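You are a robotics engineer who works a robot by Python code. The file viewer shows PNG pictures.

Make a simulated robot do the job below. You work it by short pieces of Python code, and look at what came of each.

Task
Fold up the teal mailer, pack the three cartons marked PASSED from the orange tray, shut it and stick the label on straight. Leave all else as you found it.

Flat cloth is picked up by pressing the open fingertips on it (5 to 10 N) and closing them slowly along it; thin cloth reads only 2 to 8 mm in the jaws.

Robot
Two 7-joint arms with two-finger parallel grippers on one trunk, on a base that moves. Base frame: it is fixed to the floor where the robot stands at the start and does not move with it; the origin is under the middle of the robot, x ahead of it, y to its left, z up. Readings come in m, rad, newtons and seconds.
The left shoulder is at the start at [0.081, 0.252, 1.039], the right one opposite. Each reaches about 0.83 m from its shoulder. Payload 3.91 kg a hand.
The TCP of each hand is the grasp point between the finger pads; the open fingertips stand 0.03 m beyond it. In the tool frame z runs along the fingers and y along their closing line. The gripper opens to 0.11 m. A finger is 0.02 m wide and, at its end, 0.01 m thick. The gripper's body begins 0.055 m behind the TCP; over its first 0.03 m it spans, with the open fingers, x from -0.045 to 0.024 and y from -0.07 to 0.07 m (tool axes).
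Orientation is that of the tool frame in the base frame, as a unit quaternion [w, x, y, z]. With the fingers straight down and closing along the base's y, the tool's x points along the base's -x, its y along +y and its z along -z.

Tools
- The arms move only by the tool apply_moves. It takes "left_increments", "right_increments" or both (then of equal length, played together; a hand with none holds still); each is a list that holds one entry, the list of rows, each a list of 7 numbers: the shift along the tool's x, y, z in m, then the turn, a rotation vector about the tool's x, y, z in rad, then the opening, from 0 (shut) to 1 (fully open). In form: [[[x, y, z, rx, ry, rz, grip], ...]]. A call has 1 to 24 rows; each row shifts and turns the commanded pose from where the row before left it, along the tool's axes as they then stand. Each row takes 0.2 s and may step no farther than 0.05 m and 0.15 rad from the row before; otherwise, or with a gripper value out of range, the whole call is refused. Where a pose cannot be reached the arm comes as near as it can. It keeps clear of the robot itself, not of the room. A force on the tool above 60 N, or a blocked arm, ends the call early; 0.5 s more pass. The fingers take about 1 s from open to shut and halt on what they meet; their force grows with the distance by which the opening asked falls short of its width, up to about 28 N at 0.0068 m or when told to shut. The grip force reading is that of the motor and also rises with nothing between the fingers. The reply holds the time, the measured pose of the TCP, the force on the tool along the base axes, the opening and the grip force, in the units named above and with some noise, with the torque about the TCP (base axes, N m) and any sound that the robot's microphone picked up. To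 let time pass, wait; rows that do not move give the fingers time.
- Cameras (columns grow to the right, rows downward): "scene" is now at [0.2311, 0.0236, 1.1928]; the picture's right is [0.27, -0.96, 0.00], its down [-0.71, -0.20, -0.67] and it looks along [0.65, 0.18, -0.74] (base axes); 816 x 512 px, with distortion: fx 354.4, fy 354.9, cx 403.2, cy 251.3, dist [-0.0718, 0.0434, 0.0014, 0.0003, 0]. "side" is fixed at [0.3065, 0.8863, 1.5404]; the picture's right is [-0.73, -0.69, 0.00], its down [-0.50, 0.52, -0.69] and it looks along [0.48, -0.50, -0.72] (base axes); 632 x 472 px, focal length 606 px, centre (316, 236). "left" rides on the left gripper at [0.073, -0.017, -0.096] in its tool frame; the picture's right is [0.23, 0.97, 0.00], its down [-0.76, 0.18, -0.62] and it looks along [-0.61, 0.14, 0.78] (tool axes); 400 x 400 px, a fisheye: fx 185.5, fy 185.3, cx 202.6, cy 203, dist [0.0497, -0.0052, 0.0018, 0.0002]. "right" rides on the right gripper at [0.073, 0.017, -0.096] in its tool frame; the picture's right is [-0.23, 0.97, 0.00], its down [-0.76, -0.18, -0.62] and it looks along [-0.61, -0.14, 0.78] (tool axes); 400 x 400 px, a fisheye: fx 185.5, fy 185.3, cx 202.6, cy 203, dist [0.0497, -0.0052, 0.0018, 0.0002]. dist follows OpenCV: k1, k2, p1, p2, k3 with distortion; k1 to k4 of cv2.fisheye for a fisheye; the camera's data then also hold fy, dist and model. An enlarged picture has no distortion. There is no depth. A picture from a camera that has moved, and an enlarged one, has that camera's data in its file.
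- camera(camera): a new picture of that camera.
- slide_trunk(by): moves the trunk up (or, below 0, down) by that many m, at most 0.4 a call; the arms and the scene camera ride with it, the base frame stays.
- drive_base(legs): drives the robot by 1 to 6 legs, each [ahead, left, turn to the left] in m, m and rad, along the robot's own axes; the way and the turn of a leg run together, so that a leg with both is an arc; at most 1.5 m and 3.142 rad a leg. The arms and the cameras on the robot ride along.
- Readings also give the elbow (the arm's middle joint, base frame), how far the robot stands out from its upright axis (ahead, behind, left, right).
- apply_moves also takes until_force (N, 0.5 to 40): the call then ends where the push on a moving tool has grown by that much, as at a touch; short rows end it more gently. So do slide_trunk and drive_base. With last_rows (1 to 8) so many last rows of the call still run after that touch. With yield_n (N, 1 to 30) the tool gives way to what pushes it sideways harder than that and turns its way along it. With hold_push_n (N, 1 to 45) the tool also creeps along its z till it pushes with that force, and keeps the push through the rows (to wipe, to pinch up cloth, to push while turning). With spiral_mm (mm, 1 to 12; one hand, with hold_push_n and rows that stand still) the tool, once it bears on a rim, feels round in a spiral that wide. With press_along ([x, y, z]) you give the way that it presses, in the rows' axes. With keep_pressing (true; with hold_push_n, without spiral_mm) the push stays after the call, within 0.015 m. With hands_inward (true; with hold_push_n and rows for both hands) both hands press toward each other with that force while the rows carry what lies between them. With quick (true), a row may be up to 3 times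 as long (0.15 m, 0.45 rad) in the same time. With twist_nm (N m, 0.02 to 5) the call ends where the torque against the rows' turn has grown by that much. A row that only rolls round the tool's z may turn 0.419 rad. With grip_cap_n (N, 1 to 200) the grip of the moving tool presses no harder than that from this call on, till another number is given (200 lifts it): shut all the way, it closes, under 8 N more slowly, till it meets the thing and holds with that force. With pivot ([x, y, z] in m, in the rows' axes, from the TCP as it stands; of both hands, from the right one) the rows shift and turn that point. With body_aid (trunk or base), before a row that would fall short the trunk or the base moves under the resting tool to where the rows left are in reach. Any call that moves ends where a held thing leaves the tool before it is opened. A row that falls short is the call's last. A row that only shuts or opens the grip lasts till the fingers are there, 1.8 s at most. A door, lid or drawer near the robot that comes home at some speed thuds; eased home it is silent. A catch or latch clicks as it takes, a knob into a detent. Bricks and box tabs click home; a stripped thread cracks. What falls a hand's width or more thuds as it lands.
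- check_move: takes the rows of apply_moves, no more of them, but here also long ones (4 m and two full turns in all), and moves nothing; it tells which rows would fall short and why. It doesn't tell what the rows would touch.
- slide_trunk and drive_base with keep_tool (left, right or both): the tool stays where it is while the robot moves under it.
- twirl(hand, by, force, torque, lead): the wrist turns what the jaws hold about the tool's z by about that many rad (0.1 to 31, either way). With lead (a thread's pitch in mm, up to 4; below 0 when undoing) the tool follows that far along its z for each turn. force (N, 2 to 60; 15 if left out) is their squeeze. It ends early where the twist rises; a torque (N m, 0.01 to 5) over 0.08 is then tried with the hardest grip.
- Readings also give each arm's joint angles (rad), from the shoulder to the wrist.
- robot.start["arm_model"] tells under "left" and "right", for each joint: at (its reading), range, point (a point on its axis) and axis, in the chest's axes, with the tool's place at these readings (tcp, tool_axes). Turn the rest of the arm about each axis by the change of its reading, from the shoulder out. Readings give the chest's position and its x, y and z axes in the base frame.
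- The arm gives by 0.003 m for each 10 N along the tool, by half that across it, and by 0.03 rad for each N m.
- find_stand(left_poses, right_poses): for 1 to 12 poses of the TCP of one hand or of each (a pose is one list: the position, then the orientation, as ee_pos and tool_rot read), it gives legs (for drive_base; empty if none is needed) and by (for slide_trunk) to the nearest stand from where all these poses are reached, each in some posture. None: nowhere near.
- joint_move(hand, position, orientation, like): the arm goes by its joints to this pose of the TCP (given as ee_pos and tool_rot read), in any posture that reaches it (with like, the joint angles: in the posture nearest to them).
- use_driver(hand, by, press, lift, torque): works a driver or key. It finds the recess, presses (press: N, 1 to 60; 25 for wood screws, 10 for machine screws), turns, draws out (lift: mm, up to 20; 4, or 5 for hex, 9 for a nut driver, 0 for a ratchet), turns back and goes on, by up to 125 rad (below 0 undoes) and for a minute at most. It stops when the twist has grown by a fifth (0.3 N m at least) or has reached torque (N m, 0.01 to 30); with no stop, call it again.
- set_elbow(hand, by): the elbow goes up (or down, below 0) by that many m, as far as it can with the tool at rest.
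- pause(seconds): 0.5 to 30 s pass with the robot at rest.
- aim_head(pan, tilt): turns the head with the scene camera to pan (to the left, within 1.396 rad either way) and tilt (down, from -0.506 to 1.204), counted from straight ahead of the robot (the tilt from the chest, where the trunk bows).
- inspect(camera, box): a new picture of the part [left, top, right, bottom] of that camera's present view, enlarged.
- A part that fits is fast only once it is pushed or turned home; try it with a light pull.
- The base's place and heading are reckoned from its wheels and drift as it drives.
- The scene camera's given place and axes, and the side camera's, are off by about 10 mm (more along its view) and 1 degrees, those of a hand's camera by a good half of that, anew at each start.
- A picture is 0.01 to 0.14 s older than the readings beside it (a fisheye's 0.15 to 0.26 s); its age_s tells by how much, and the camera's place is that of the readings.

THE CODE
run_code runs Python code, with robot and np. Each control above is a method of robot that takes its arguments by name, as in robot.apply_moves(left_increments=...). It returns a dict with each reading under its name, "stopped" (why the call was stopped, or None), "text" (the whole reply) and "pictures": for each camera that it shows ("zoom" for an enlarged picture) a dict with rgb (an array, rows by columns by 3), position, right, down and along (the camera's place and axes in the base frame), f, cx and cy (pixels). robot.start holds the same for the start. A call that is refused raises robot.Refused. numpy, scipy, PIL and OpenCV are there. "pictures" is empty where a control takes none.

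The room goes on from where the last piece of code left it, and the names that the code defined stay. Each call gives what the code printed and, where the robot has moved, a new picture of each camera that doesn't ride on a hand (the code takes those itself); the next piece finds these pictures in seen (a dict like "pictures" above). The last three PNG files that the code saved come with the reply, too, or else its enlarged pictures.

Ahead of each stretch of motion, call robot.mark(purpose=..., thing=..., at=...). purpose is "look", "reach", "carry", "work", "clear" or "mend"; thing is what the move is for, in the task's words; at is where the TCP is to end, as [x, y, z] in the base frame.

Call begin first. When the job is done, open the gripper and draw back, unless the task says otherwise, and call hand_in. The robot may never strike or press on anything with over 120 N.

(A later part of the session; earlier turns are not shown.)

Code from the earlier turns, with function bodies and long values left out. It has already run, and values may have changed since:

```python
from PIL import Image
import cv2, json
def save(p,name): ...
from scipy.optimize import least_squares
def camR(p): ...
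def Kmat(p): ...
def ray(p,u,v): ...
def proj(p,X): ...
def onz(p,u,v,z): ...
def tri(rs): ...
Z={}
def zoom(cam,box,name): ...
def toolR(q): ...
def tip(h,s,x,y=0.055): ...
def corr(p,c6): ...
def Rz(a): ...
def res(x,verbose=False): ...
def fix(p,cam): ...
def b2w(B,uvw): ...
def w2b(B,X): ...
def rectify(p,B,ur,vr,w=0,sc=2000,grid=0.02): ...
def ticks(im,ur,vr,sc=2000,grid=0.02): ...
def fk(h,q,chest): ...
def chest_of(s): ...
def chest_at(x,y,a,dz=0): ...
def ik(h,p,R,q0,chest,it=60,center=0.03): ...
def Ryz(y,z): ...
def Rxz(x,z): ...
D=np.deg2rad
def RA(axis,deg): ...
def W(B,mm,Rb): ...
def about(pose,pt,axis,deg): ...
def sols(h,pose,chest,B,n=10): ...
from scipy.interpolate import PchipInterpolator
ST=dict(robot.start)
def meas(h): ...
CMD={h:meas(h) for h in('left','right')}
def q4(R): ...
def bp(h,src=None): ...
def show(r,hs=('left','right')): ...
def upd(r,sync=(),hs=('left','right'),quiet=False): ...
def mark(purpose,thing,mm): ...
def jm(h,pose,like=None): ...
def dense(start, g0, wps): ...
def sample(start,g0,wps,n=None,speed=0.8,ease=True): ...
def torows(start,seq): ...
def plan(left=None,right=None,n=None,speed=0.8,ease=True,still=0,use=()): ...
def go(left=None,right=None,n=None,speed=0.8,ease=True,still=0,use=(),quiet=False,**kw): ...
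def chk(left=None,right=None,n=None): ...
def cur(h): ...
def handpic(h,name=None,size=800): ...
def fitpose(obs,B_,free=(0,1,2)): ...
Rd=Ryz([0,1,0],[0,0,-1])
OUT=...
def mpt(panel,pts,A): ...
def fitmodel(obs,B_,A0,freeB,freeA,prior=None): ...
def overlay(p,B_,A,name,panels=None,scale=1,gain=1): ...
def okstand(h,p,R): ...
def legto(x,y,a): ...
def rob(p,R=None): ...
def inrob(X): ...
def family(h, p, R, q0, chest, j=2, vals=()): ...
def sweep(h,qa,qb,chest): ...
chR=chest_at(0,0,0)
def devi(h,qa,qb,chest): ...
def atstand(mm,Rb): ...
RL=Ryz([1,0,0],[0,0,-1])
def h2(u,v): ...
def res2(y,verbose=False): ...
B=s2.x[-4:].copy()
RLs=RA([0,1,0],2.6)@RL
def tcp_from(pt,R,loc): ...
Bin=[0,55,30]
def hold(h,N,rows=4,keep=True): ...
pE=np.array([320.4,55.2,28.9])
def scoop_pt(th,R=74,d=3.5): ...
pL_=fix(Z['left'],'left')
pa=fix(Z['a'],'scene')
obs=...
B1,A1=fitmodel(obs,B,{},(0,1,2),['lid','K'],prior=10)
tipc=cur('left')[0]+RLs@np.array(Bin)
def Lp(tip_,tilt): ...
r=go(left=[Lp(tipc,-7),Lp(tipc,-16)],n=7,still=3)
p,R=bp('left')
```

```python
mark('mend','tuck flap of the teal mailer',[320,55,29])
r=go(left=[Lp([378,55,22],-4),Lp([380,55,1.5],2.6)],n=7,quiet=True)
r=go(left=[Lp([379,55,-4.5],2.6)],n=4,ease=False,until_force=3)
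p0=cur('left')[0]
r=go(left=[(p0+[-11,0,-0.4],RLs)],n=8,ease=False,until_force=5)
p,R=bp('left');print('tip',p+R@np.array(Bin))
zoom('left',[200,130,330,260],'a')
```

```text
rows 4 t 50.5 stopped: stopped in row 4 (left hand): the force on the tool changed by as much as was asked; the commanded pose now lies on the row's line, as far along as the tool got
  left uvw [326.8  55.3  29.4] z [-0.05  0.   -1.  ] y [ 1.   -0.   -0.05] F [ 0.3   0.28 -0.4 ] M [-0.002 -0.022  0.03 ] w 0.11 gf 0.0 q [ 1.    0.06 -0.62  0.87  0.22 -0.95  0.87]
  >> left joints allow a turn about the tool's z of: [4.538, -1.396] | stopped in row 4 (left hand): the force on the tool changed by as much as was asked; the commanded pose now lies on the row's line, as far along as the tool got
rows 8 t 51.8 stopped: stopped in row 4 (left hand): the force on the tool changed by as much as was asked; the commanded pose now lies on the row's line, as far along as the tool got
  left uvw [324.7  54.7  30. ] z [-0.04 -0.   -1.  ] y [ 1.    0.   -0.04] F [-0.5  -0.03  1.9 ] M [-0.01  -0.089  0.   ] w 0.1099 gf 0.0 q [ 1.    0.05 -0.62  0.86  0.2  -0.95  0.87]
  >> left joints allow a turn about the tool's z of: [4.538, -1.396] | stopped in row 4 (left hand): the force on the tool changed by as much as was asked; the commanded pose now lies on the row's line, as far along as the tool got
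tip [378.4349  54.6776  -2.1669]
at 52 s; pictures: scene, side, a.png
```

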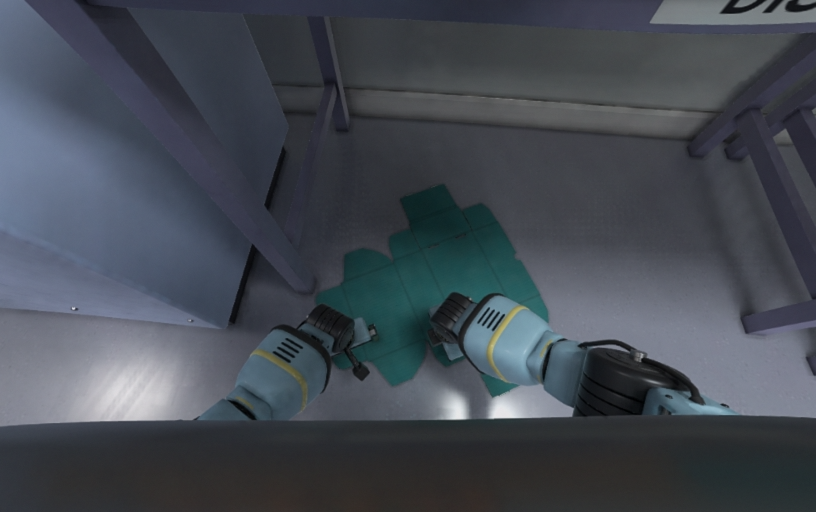

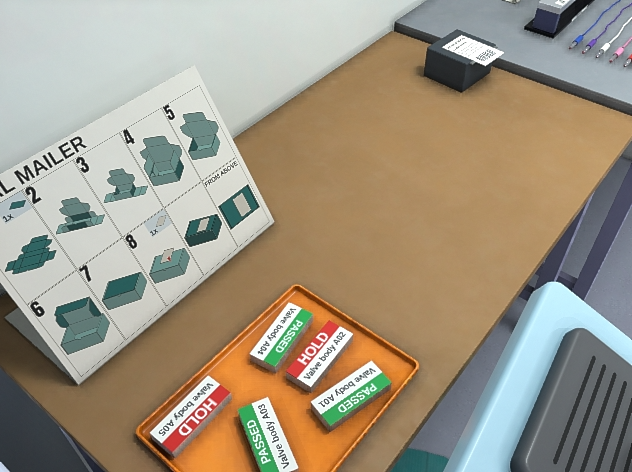

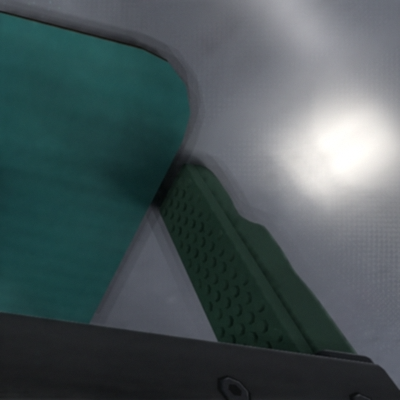

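```python
r=go(left=[([315.4,55,29.3],RLs)],n=4,ease=False,still=2)
p,R=bp('left');print('tip',p+R@np.array(Bin))
zoom('left',[200,130,330,260],'a')
def edgeE(th,R=218): return np.array([156+R*np.cos(D(th)),55,-1.5+R*np.sin(D(th))])
def scoopP(th,be,s,pre,g=1.0):
    Rm=RA([0,1,0],be)@RL;t=edgeE(th,218-pre)+Rm[:,2]*s
    return (t-Rm@np.array([0,55*g,30]),Rm,g)
path=[scoopP(2,2.6,1,5.5),scoopP(6,5,1,6),scoopP(11,14,1,6.5),scoopP(17,30,1.5,6.5),scoopP(23,46,8,3),scoopP(27,55,25,0,0.8),scoopP(28,56,48,0,0.35)]
chk(left=path)
```

```text
rows 6 t 53.2 stopped: None
  left uvw [319.6  54.2  29.8] z [-0.04 -0.   -1.  ] y [ 1.    0.   -0.04] F [ 4.72 -0.43  3.2 ] M [-0.022 -0.366 -0.03 ] w 0.11 gf 0.0 q [ 1.01  0.04 -0.62  0.84  0.2  -0.94  0.88]
  >> left joints allow a turn about the tool's z of: [4.538, -1.396]
tip [373.2768  54.1776  -2.47  ]
every row is in reach
at 53 s; pictures: scene, side, a.png
```

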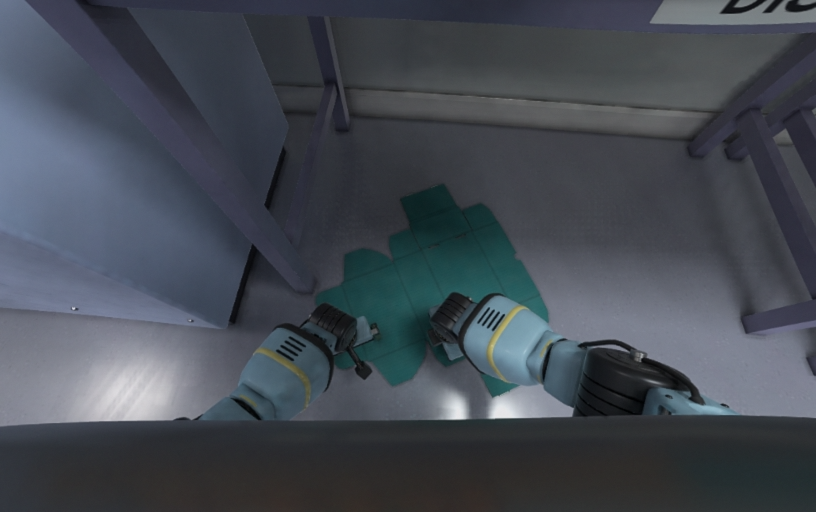

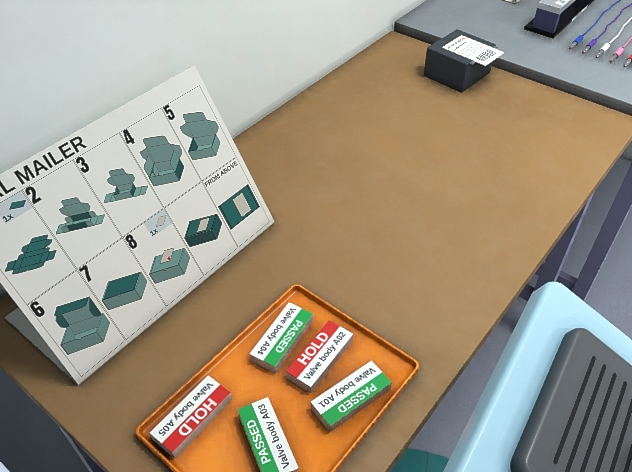

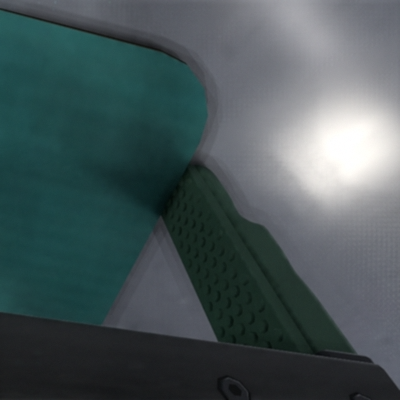

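```python
def param(f,keys,m=5):
    K=np.array(keys,float);ip=PchipInterpolator(np.arange(len(K)),K);return [f(*ip(t)) for t in np.linspace(0,len(K)-1,(len(K)-1)*m+1)[1:]]
path=param(scoopP,[(0.1,2.6,1,5),(2,2.6,1,7.5),(6,5,1,8.5),(11,14,1,9),(17,30,1.5,9),(23,46,8,5),(26,53,20,1)])
r=go(left=path,n=18,still=3)
show(r,('right',))
handpic('left');zoom('scene',[230,230,450,420],'a')
```

```text
rows 21 t 57.5 stopped: None
  left uvw [327.1  55.1 142. ] z [-0.8  0.  -0.6] y [ 0.6 -0.  -0.8] F [ 1.57 -1.25 -1.1 ] M [-0.038 -0.059 -0.03 ] w 0.11 gf 0.1 q [ 0.71  0.35 -0.42  1.34  1.42 -0.74 -0.03]
  >> left joints allow a turn about the tool's z of: [2.967, -3.142]
t 57.5 stopped: None
  right uvw [114.1 123.7  29.8] z [-0.01  0.   -1.  ] y [0. 1. 0.] F [-2.86  4.23 18.9 ] M [ 0.055  0.012 -0.16 ] w 0.0495 gf 0.4 q [ 1.3   0.04 -1.37  0.64  0.65 -0.83 -1.08]
  >> left joints allow a turn about the tool's z of: [2.967, -3.142]
at 58 s; pictures: scene, side, left.png, a.png
```

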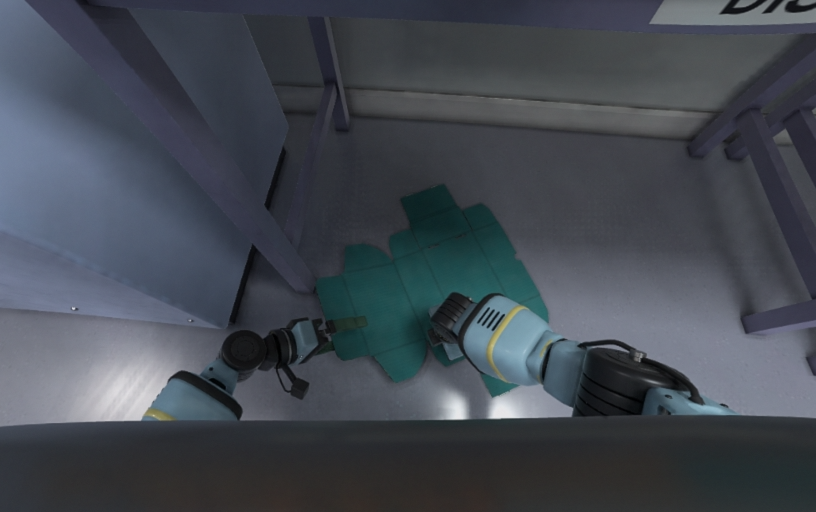

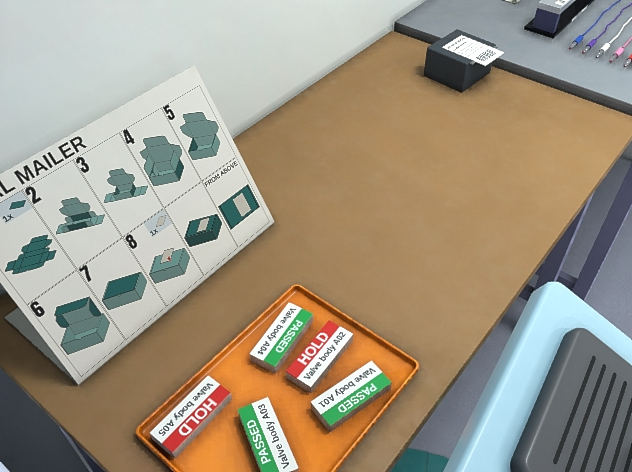

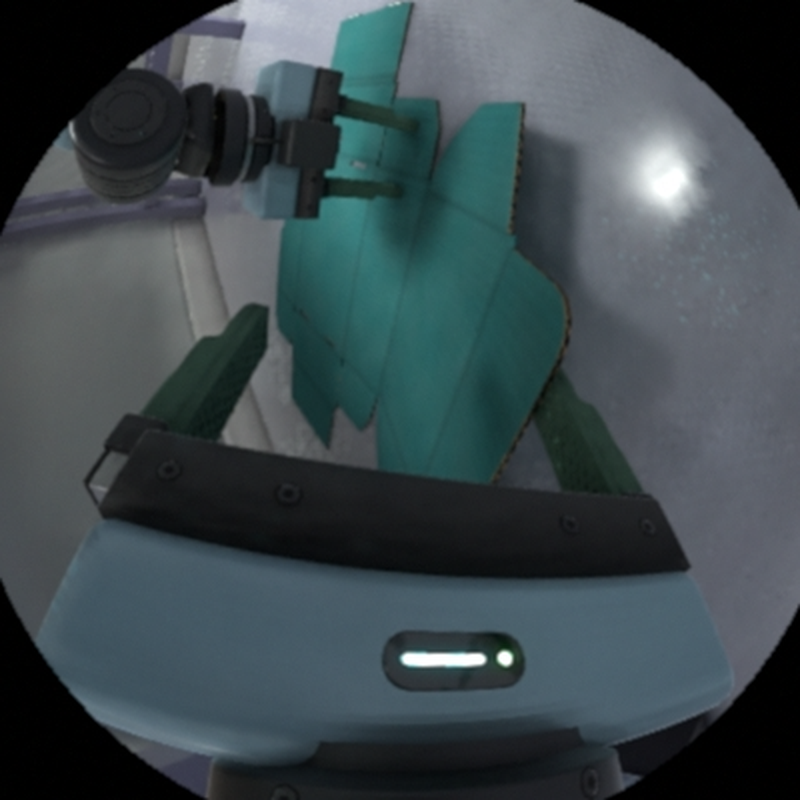

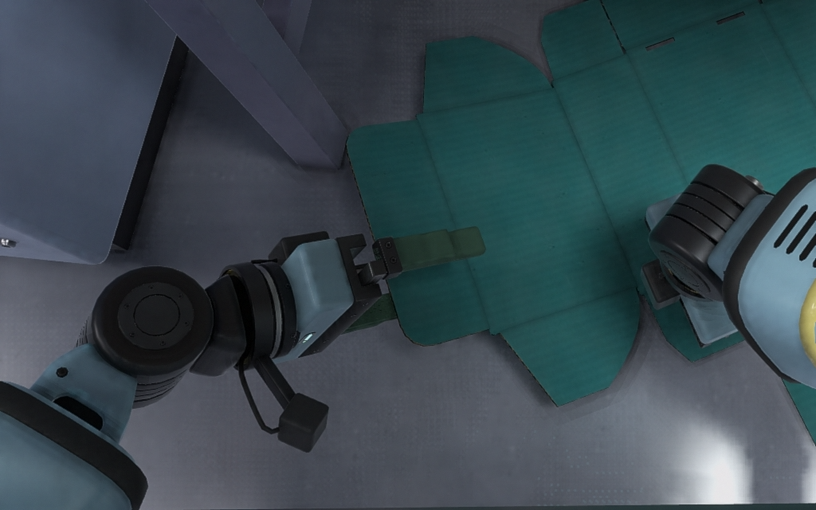

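```python
pL_=fix(Z['left'],'left');pa=fix(Z['a'],'scene')
obs=[(pL_,'lid',(300,105),h2(514,238)),(pL_,'dL',(268,176.5),h2(522,103)),(pL_,'dL',(218,176.3),h2(482,103)),(pL_,'lid',(157,105.5),h2(432,183)),(pL_,'iL',(68,282.6),h2(411,3)),
(pa,'dL',(268,176.5),(559,405)),(pa,'dL',(218,176.3),(604,388)),(pa,'lid',(157,105.5),(639,290)),(pa,'lid',(300,105),(493,335)),(pa,'lid',(300,-105),(417,115)),(pa,'dR',(268,-176.5),(428,42)),(pa,'lid',(157,-105.5),(553,87)),(pa,'base',(39,-109.3),(661,44)),(pa,'base',(-39,-109.3),(731,18)),(pa,'base',(75.9,-113.5),(625,51)),
(pa,'tuck',(369,95),(415,341)),(pa,'tuck',(369,-95),(352,132)),(pL_,'tuck',(369,95),h2(562,291))]
B1,A1=fitmodel(obs,B,{'lid':25},(0,1,2),['lid','K','tuck'],prior=10)
print(w2b(B,b2w(B1,mpt('tuck',[(374,55,-1.5),(300,55,-1.5)],A1)/1000))*1000)
p,R=bp('left');print('tip',p+R@np.array(Bin))
```

```text
B [0.5945 0.3868 2.1405 0.0034] {'lid': 22.8, 'K': 0.6, 'tuck': 12.9} sd [0.    0.    0.001 1.044 0.684 0.969] res [[1, -1], [2, -3], [2, -1], [0, 3], [2, -2], [1, 3], [8, 0], [-1, -2], [2, 0], [0, -1], [-2, 2], [0, 1], [0, 0], [0, 0], [0, 2], [3, 2], [-1, -2], [-2, 10]]
[[345.4347  53.751  100.6028]
 [285.8369  53.9792  56.7389]]
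tip [335.8104  55.0929  79.9576]
at 58 s; pictures: none, as the robot has not moved
```

```python
def scoopP2(th,be,s,v,g):
    Rm=RA([0,1,0],be)@RL;t=edgeE(th,217.5)+Rm[:,2]*s;t[1]=v
    return (t-Rm@np.array([0,55*g,30]),Rm,g)
path=param(scoopP2,[(26,53,20,55,1.0),(26.5,57,36,42,0.7),(26.5,59,48,32,0.3),(26.5,59,48,32,0.0)])
r=go(left=path,n=9,still=4)
show(r,('right',))
handpic('left');zoom('scene',[230,230,450,420],'a')
```

```text
rows 13 t 60.8 stopped: None
  left uvw [335.5  31.7  83.4] z [-0.86  0.   -0.5 ] y [ 0.5  -0.01 -0.86] F [-1.48  0.84 -0.1 ] M [-0.279  0.085 -0.12 ] w 0.0022 gf 27.9 q [ 0.9   0.19 -0.27  0.76  1.73 -0.91 -0.61]
  >> left joints allow a turn about the tool's z of: [2.269, -3.665]
t 60.8 stopped: None
  right uvw [114.  121.7  29.2] z [-0.01 -0.   -1.  ] y [ 0.01  1.   -0.  ] F [-3.46  1.28 17.  ] M [ 0.03   0.028 -0.18 ] w 0.0499 gf 0.0 q [ 1.3   0.04 -1.37  0.64  0.66 -0.83 -1.08]
  >> left joints allow a turn about the tool's z of: [2.269, -3.665]
at 61 s; pictures: scene, side, left.png, a.png
```

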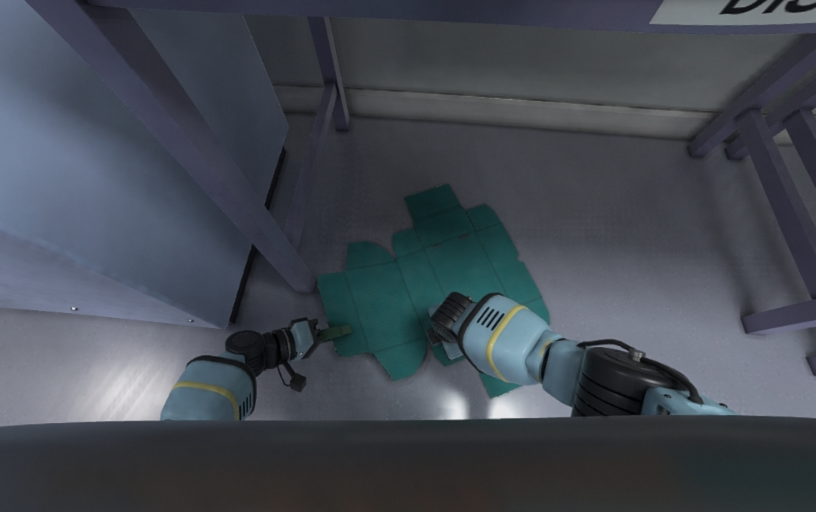

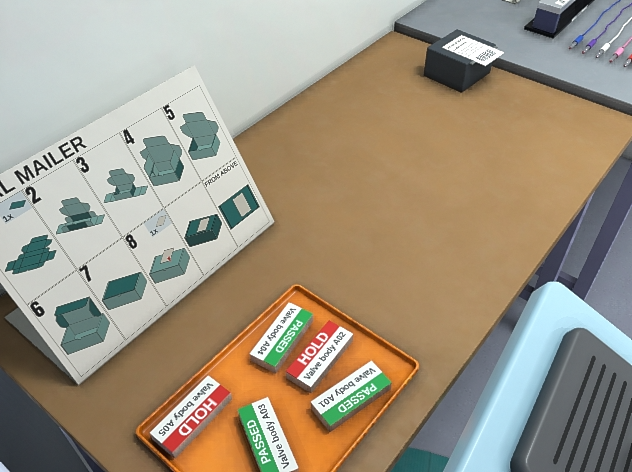

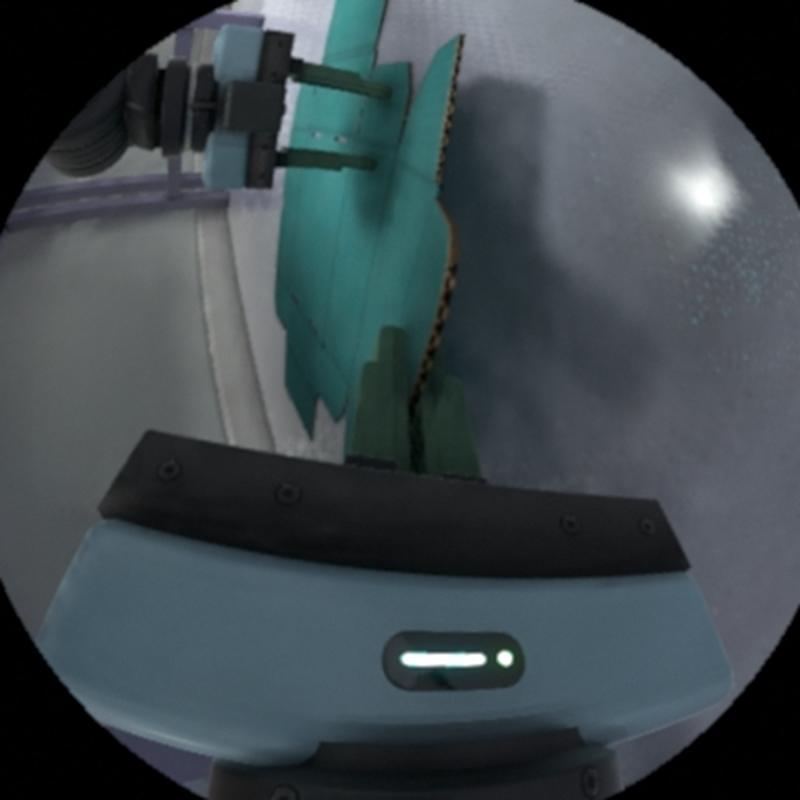

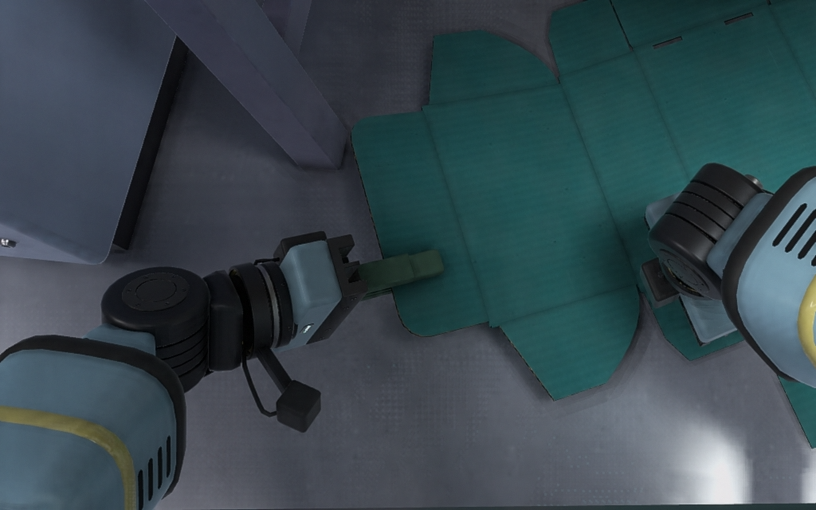

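```python
pL_=fix(Z['left'],'left');pa=fix(Z['a'],'scene')
obs=[(pL_,'dL',(268,176.5),h2(462,35)),(pL_,'lid',(300,105),h2(440,194)),
(pa,'dL',(268,176.5),(554,400)),(pa,'dL',(218,176.3),(601,385)),(pa,'lid',(157,105.5),(639,289)),(pa,'lid',(300,105),(493,327)),(pa,'lid',(300,-105),(424,107)),(pa,'dR',(268,-176.5),(435,35)),(pa,'lid',(157,-105.5),(560,84)),(pa,'base',(39,-109.3),(668,43)),(pa,'base',(-39,-109.3),(738,18)),(pa,'base',(75.9,-113.5),(630,47)),
(pa,'tuck',(369,95),(413,334)),(pa,'tuck',(369,-95),(358,120))]
B1,A1=fitmodel(obs,B,{'lid':25},(0,1,2),['lid','K','tuck'],prior=10)
p,R=meas('left')
for m in [(300,-100),(300,30),(300,100),(374,30)]: print(m,(R.T@(b2w(B1,mpt('tuck',m+(-1.5,),A1)/1000)[0]-p)*1000).round(1))
```

```text
B [0.5938 0.3829 2.1021 0.0034] {'lid': 28.5, 'K': -3.7, 'tuck': 7.7} sd [0.    0.    0.002 1.219 0.799 1.361] res [[4, -1], [0, -3], [0, 1], [5, -2], [-3, -3], [-1, -1], [0, -3], [0, 0], [-1, 1], [0, 0], [1, 1], [2, 3], [0, -2], [-3, 0]]
(300, -100) [-141.1   -2.6   65.6]
(300, 30) [-11.2  -0.7  61.1]
(300, 100) [58.8  0.3 58.6]
(374, 30) [-13.7  -3.6 -12.8]
at 61 s; pictures: none, as the robot has not moved
```

```python
B=B1.copy()
skew=RA([0,1,0],2.0)   # tuck's frame against the tool, about the closing line
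TCk=np.array([-41.2,0,62.0])
Rflat=Ryz([0,0,-1],[-1,0,0])@skew.T
def tuckpose(c,al,yaw=0):
    R=RA([0,0,1],yaw)@RA([0,-1,0],al)@Rflat;return (np.array(c,float)-R@TCk,R)
def lidc(th,r=144,u0=156): return np.array([u0+r*np.cos(D(th)),0,-1.5+r*np.sin(D(th))])
print(tuckpose(lidc(24.8),31),bp('left'))
pathL=param(lambda th,al:tuckpose(lidc(th),al),[(24.8,31),(20,38),(9,60),(3,85),(2,100)],3)
pR=bp('right')
pathR=[(pR[0]+[0,0,30],pR[1]),rob([0.40,-0.26,0.20],Rz(np.pi/2+0.2)@Rd),rob([0.27,-0.42,0.25],Rz(np.pi/2)@Rd)]
CMD['right']=meas('right')
chk(left=pathL,right=pathR)
mark('mend','tuck flap of the teal mailer',pathL[-1][0])
r=go(left=pathL,right=pathR,still=3)
zoom('scene',[230,180,560,420],'a');overlay(fix(Z['a'],'scene'),B,{'tuck':98,'lid':2},'a',gain=1.5)
```

```text
(array([338.5995,  43.3387,  90.0735]), array([[-0.0299,  0.515 , -0.8566],
       [ 0.9994,  0.    , -0.0349],
       [-0.018 , -0.8572, -0.5147]])) (array([339.407 ,  43.3041,  83.4   ]), array([[-0.0376,  0.5022, -0.8639],
       [ 0.9993,  0.0146, -0.035 ],
       [-0.0049, -0.8646, -0.5024]]))
every row is in reach
rows 18 t 64.5 stopped: None
  left uvw [291.3  43.   63.2] z [ 0.16 -0.04 -0.99] y [ 0.99 -0.    0.16] F [ 0.04 -2.11  1.3 ] M [-0.007  0.166  0.07 ] w 0.0021 gf 28.1 q [ 1.15 -0.04 -0.76  0.76  0.09 -1.15  1.02]
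  right uvw [-136.2  419.4  240.5] z [ 0. -0. -1.] y [0.32 0.95 0.  ] F [0.84 0.44 0.3 ] M [ 0.012 -0.019 -0.01 ] w 0.0497 gf 0.1 q [ 0.88  1.47 -1.25  2.1   0.58 -0.72 -0.49]
  >> left joints allow a turn about the tool's z of: [4.363, -1.92] | right joints allow a turn about the tool's z of: [3.491, -2.443]
at 65 s; pictures: scene, side, a.png
```

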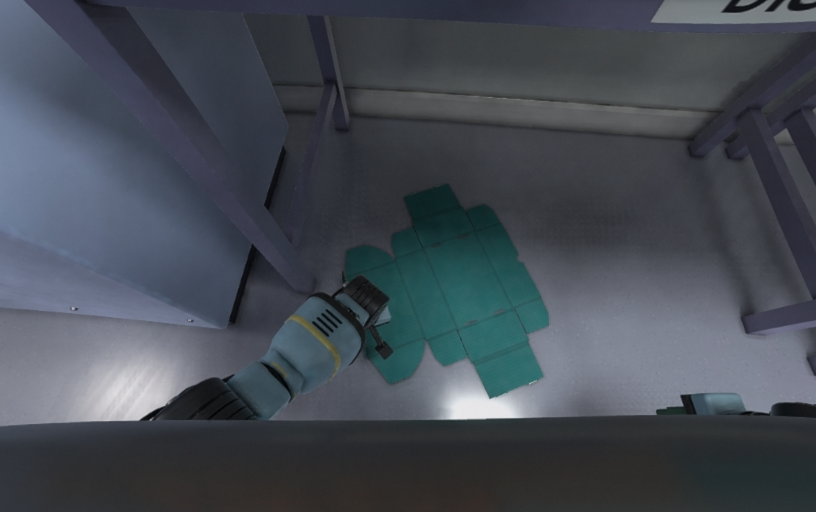

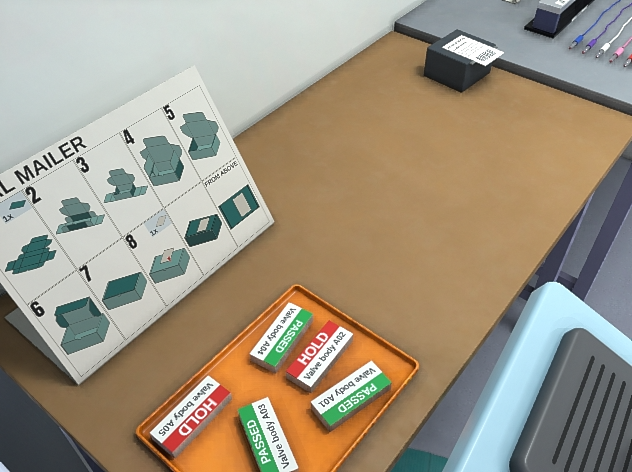

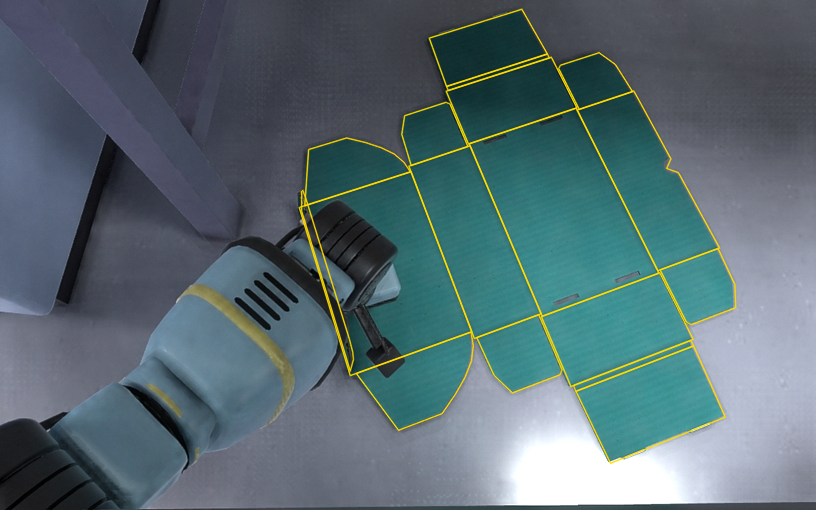

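```python
for h in('left','right'):
    p=fix(handpic(h),h);im=np.ascontiguousarray(np.array(Image.open(h+'.png')))
    for x_ in(-0.3,-0.5,-0.7,-0.9):
        for y_ in(-0.4,-0.1,0.2,0.5):
            uv=proj(p,[x_,y_,0])[0]*2
            if 0<uv[0]<800 and 0<uv[1]<800: cv2.circle(im,(int(uv[0]),int(uv[1])),3,(255,0,0),-1);cv2.putText(im,'%.1f,%.1f'%(x_,y_),(int(uv[0])-20,int(uv[1])-5),0,0.35,(255,255,0),1)
    Image.fromarray(im).save(h+'.png')
```

```text
at 65 s; pictures: left.png, right.png
```

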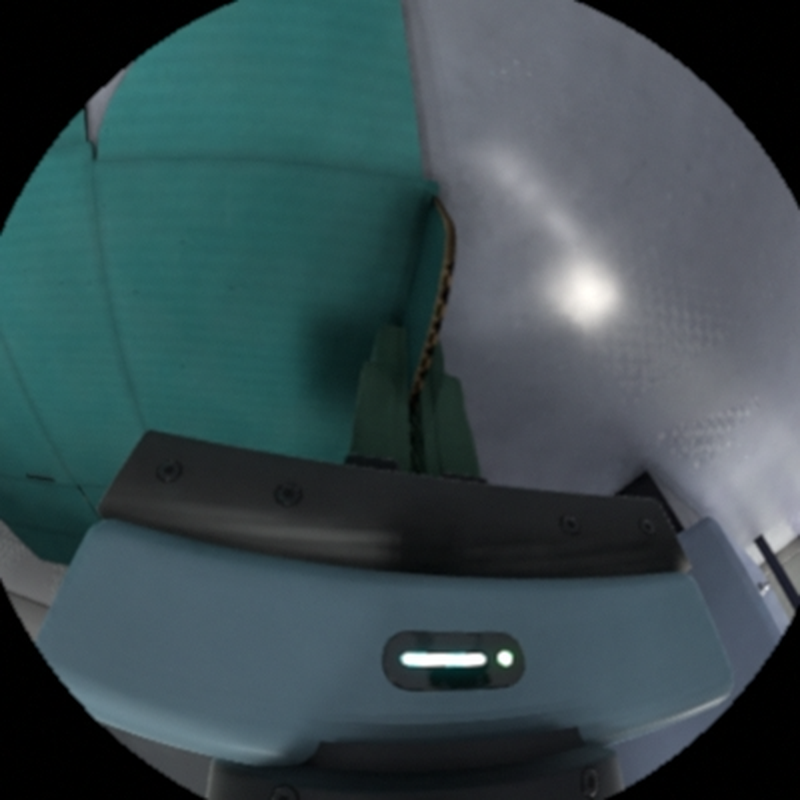

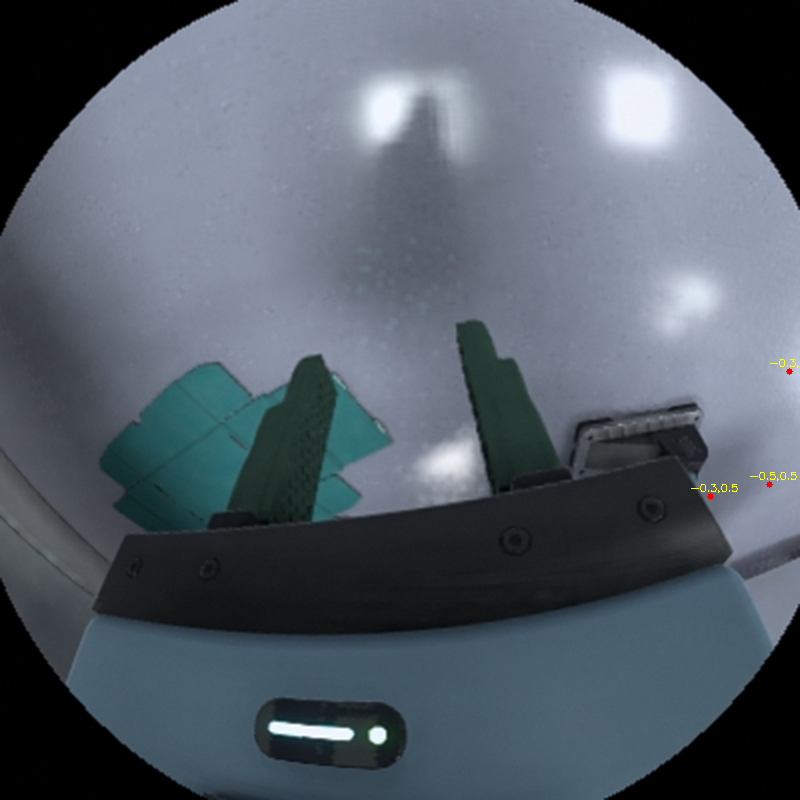

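```python
p=fix(zoom('right',[340,110,400,280],'a'),'right');im=np.ascontiguousarray(np.asarray(p['rgb']).astype(np.uint8));im=cv2.resize(im,None,fx=2,fy=2)
for x_ in(-0.3,-0.5,-0.7,-0.9):
    for y_ in(-0.4,-0.1,0.2,0.5):
        uv=proj(p,[x_,y_,0])[0]*2
        if 0<uv[0]<800 and 0<uv[1]<800: cv2.circle(im,(int(uv[0]),int(uv[1])),3,(255,0,0),-1);cv2.putText(im,'%.1f,%.1f'%(x_,y_),(int(uv[0])-20,int(uv[1])-5),0,0.4,(255,255,0),1)
Image.fromarray(im).save('a.png')
# blank in the robot's frame: tuck crease centre c, yaw psi of u, slope gam, tuck fold tk
def carry(cx,cy,cz,psi,gam,tk):
    R=RA([0,0,1],psi)@RA([0,-1,0],gam+tk)@Rflat;return np.array([cx,cy,cz])-R@TCk/1000,R
def blankpts(cx,cy,cz,psi,gam,tk):
    P=np.concatenate([mpt(k,OUT[k],{}) for k in OUT if k!='tuck'])-[300,0,0]
    return P@(RA([0,0,1],psi)@RA([0,-1,0],gam)).T/1000+[cx,cy,cz]
p,R=meas('left');c0=inrob(p+R@TCk/1000);ps0=np.rad2deg(B[2]-ST['robot x, y, heading'][2]);print(c0,ps0)
keys=[(c0[0],c0[1],0.335,ps0,35,65),(0.52,0.14,0.43,85,52,68),(0.56,0.14,0.54,50,66,62),(0.58,0.12,0.68,20,72,65),(0.58,0.10,0.85,0,72,70),(0.58,0.08,1.10,0,68,72),(0.60,0.08,1.25,0,60,75)]
q=np.array(ST['left_joint angles'])
for k in keys:
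    p,R=carry(*k);q,e,m,el=ik('left',p,R,q,chR);P=blankpts(*k)
    near=P[(abs(P[:,1])<0.25)];print(k,q.round(2),round(e,3),round(m,2),'blank',P.min(0).round(2),P.max(0).round(2))
```

```text
[0.522  0.1276 0.0069] 109.21310902637117
(np.float64(0.5220020084715014), np.float64(0.12761788810747057), 0.335, np.float64(109.21310902637117), 35, 65) [ 1.23 -0.16 -0.92  0.33  0.36 -1.04  0.95] 0.0 0.24 blank [ 0.32 -0.27  0.07] [0.89 0.16 0.34]
(0.52, 0.14, 0.43, 85, 52, 68) [ 1.23  0.05 -1.29  0.97  0.32 -1.61  0.91] 0.0 0.4 blank [ 0.22 -0.15  0.07] [0.79 0.15 0.43]
(0.56, 0.14, 0.54, 50, 66, 62) [ 1.42  0.34 -1.54  1.55  0.3  -1.71  0.59] 0.0 0.3 blank [ 0.25 -0.16  0.12] [0.72 0.25 0.54]
(0.58, 0.12, 0.68, 20, 72, 65) [ 1.61  0.58 -1.56  2.01  0.23 -1.66  0.2 ] 0.0 0.35 blank [ 0.38 -0.18  0.25] [0.63 0.36 0.68]
(0.58, 0.1, 0.85, 0, 72, 70) [ 1.94  0.75 -1.45  2.27  0.53 -1.53 -0.1 ] 0.0 0.24 blank [ 0.44 -0.18  0.42] [0.58 0.38 0.85]
(0.58, 0.08, 1.1, 0, 68, 72) [ 2.53  0.61 -1.28  1.98  1.21 -1.68 -0.29] 0.0 0.32 blank [ 0.41 -0.2   0.68] [0.58 0.36 1.1 ]
(0.6, 0.08, 1.25, 0, 60, 75) [ 2.76  0.38 -1.18  1.36  1.35 -1.82 -0.66] 0.0 0.19 blank [ 0.37 -0.2   0.86] [0.6  0.36 1.25]
at 65 s; pictures: a.png
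```

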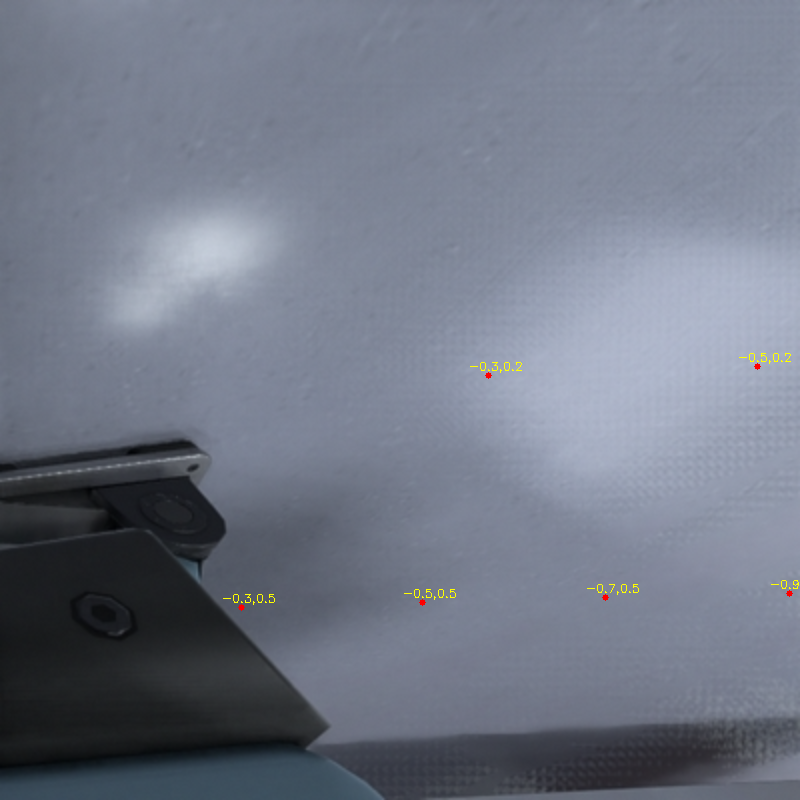

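```python
def carryP(*k): return rob(*carry(*k))
mark('mend','teal mailer, back onto the table',carryP(0.50,0.13,0.12,105,15,95)[0])
r=go(left=[carryP(0.51,0.13,0.06,108,7,98),carryP(0.50,0.13,0.125,105,16,95)])
r=upd(robot.drive_base(legs=[legto(-0.21,0.10,0.086)]),('left','right'),('left',))
print(r['robot x, y, heading'])
```

```text
rows 5 t 66.0 stopped: None
  left uvw [294.4  65.  176.3] z [ 0.34 -0.06 -0.94] y [ 0.94 -0.07  0.35] F [-0.36 -0.02  0.3 ] M [0.069 0.098 0.08 ] w 0.0021 gf 28.0 q [ 1.08  0.05 -0.85  1.31  0.02 -1.74  1.05]
  >> left joints allow a turn about the tool's z of: [4.712, -1.047]
t 69.2 stopped: None
  left uvw [ 56.4 372.4 176.2] z [ 0.33 -0.1  -0.94] y [ 0.92 -0.16  0.35] F [-0.12  0.19 -0.6 ] M [0.088 0.111 0.05 ] w 0.0021 gf 28.3 q [ 1.08  0.05 -0.85  1.31  0.02 -1.74  1.05]
[-0.2036, 0.1011, 0.099]
at 69 s; pictures: scene, side
```

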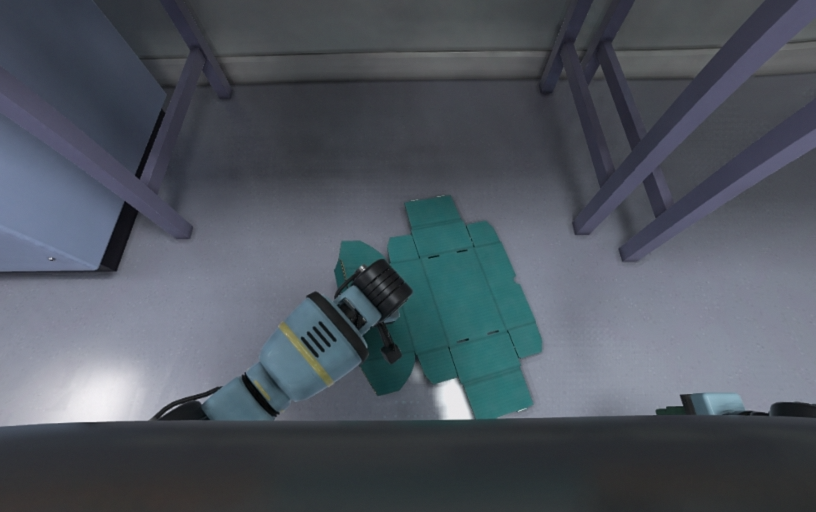

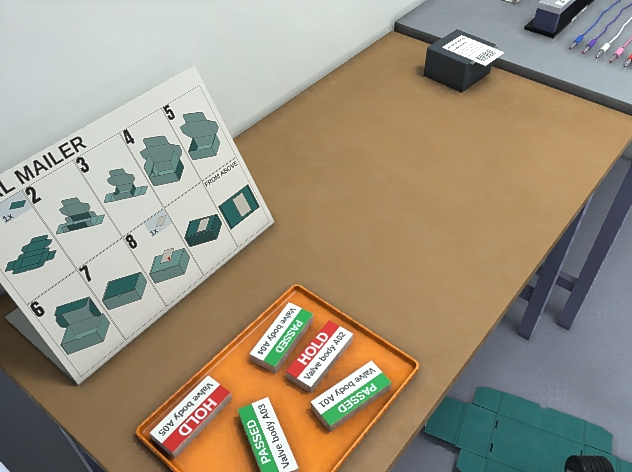

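```python
r=upd(robot.slide_trunk(by=0.4),('left','right'))
print(r['trunk travel left (down, up)'],r['stands out'],[inrob(fk(h,ST[h+'_joint angles'],chest_of(ST))[2][1]) for h in('left','right')],inrob(r['left_ee_pos']),inrob(r['right_ee_pos']))
handpic('left');handpic('right')
```

```text
t 74.8 stopped: None
  left uvw [ 56.8 374.3 575.8] z [ 0.33 -0.1  -0.94] y [ 0.92 -0.16  0.35] F [-0.4   0.12 -0.3 ] M [ 0.034 -0.02  -0.02 ] w 0.0021 gf 28.2 q [ 0.86 -0.17 -0.52  0.95 -0.22 -1.6   0.8 ]
  right uvw [-336.1  770.5  640.3] z [ 0.  0. -1.] y [0.42 0.91 0.  ] F [-0.03 -0.45  0.1 ] M [0.014 0.004 0.04 ] w 0.0497 gf 0.0 q [ 0.55  1.34 -0.99  1.97  0.87 -0.91 -0.8 ]
[-0.402, 0.112] [0.523, 0.291, 0.315, 0.642] [array([0.0626, 0.2505, 1.1383]), array([ 0.0609, -0.2535,  1.1383])] [0.4579 0.0965 0.5792] [ 0.2628 -0.4262  0.6437]
at 75 s; pictures: scene, side, left.png, right.png
```

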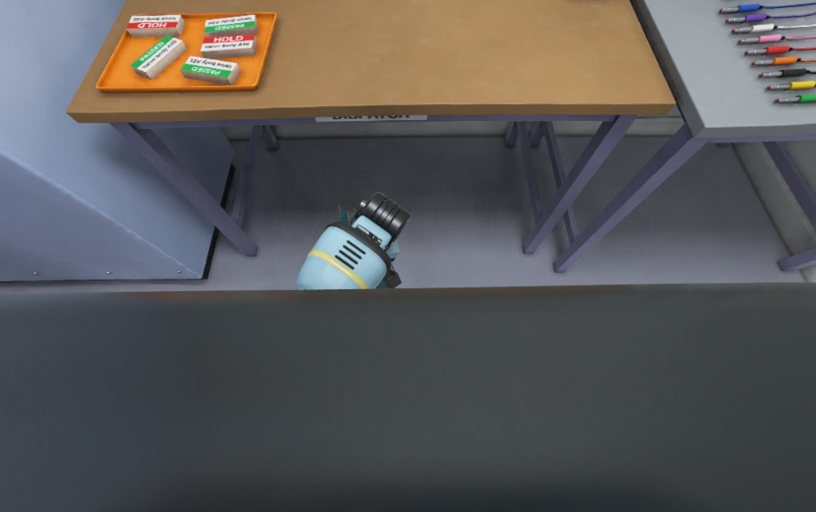

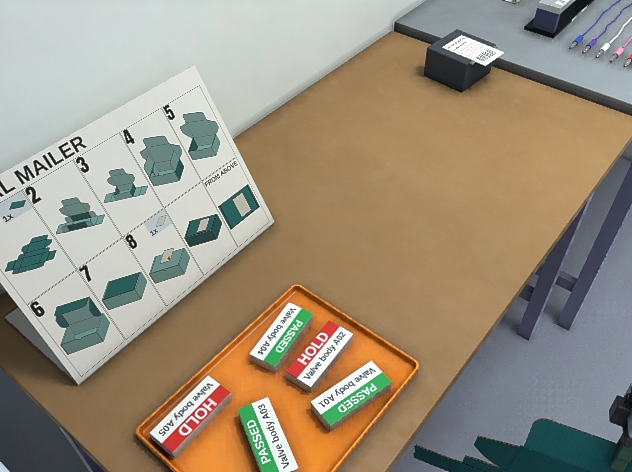

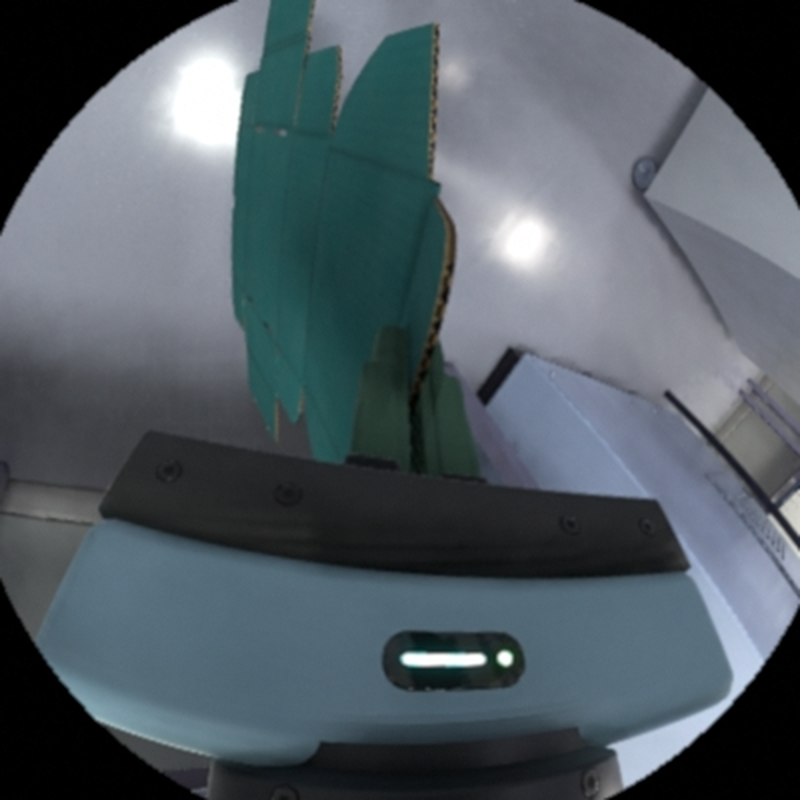

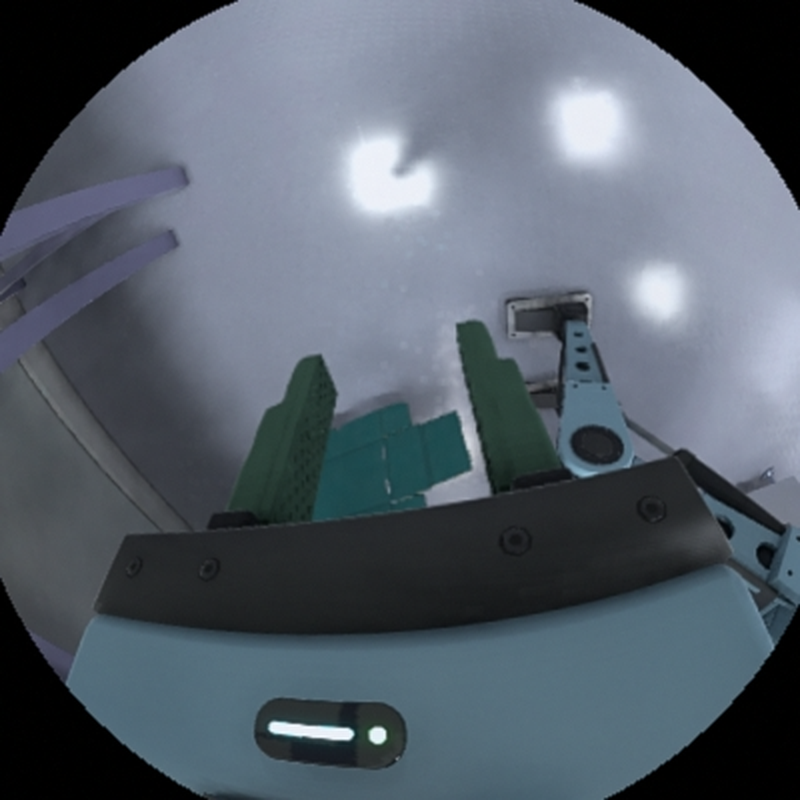

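```python
def held(panel,pts,A):
    # blank points in the world while the tuck is in the left hand
    P=mpt(panel,pts,A);o=mpt('tuck',[(300,0,-1.4)],A)[0];ang=A.get('tuck',0)+A.get('lid',0)+A.get('K',0)
    Rb=RA([0,-1,0],ang)@Rflat;p,R=meas('left');return p+(((P-o)@Rb)+TCk)@R.T/1000
def fitheld(obs,A0,free):
    f=lambda x:np.concatenate([proj(p,held(pn,m,dict(A0,**dict(zip(free,x)))))[0]-uv for p,pn,m,uv in obs]+[(x-[A0.get(k,0) for k in free])/30])
    s=least_squares(f,[A0.get(k,0) for k in free]);A=dict(A0,**dict(zip(free,map(float,s.x))));print({k:round(A[k],1) for k in free},s.fun.round(0));return A
pL_=fix(Z['left'],'left');pR_=fix(Z['right'],'right')
obs=[(pL_,'dL',(268,176.5),h2(437,24)),(pL_,'dL',(218,176.3),h2(389,36)),(pL_,'lid',(157,105.5),h2(333,140)),(pL_,'lid',(300,105),h2(438,184)),(pL_,'eKL',(138,182),h2(340,46)),(pL_,'base',(39,109.3),h2(283,132)),(pL_,'base',(-39,109.3),h2(260,129)),(pL_,'iR',(68,-282.6),h2(276,441)),
(pR_,'iL',(-68,282.6),h2(456,412)),(pR_,'iL',(68,282.6),h2(473,470))]
AH=fitheld(obs,{'tuck':35,'lid':5,'K':0},['tuck','lid','K'])
for pn,m in [('lid',(300,0)),('lid',(156,0)),('base',(74,0)),('base',(-74,0)),('F',(-155,0)),('iL',(0,283)),('iR',(0,-283))]: print(pn,m,inrob(held(pn,m,AH)[0]))
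```

```text
{'tuck': 26.9, 'lid': 7.7, 'K': 1.4} [ 0. -3.  0. -1. -0.  3. -1. -1.  1. -1. -0. -0.  0. -0.  0.  1.  1. -0.  1.  1. -0.  0.  0.]
lid (300, 0) [0.4951 0.1265 0.5228]
lid (156, 0) [0.4999 0.1108 0.3797]
base (74, 0) [0.5053 0.0914 0.3005]
base (-74, 0) [0.5161 0.0528 0.158 ]
F (-155, 0) [0.522  0.0317 0.08  ]
iL (0, 283) [0.2369 0.0005 0.228 ]
iR (0, -283) [0.7845 0.1437 0.2306]
at 75 s; pictures: none, as the robot has not moved
```

```python
def carry(cx,cy,cz,psi,al):
    R=RA([0,0,1],psi)@RA([0,-1,0],al)@Rflat;return np.array([cx,cy,cz])-R@TCk/1000,R
p,R=meas('left');c0=inrob(p+R@TCk/1000)
keys=[(c0[0],c0[1],c0[2],105,111),(0.52,0.13,0.57,70,113),(0.55,0.12,0.63,30,118),(0.57,0.10,0.73,5,124),(0.58,0.08,0.92,0,128),(0.605,0.06,1.11,0,126)]
pathL=param(lambda *k:rob(*carry(*k)),keys,3)
RR1=Rz(np.pi/2)@Rd
RRt=RA([1,0,0],25)@RR1
pathR=[rob([0.33,-0.43,0.70],RR1),rob([0.42,-0.38,0.85],RA([1,0,0],15)@RR1),rob([0.42,-0.33,0.95],RRt)]
print(RRt[:,2])
chk(left=pathL,right=pathR)
```

```text
[ 0.      0.4226 -0.9063]
every row is in reach
at 75 s; pictures: scene, side
```

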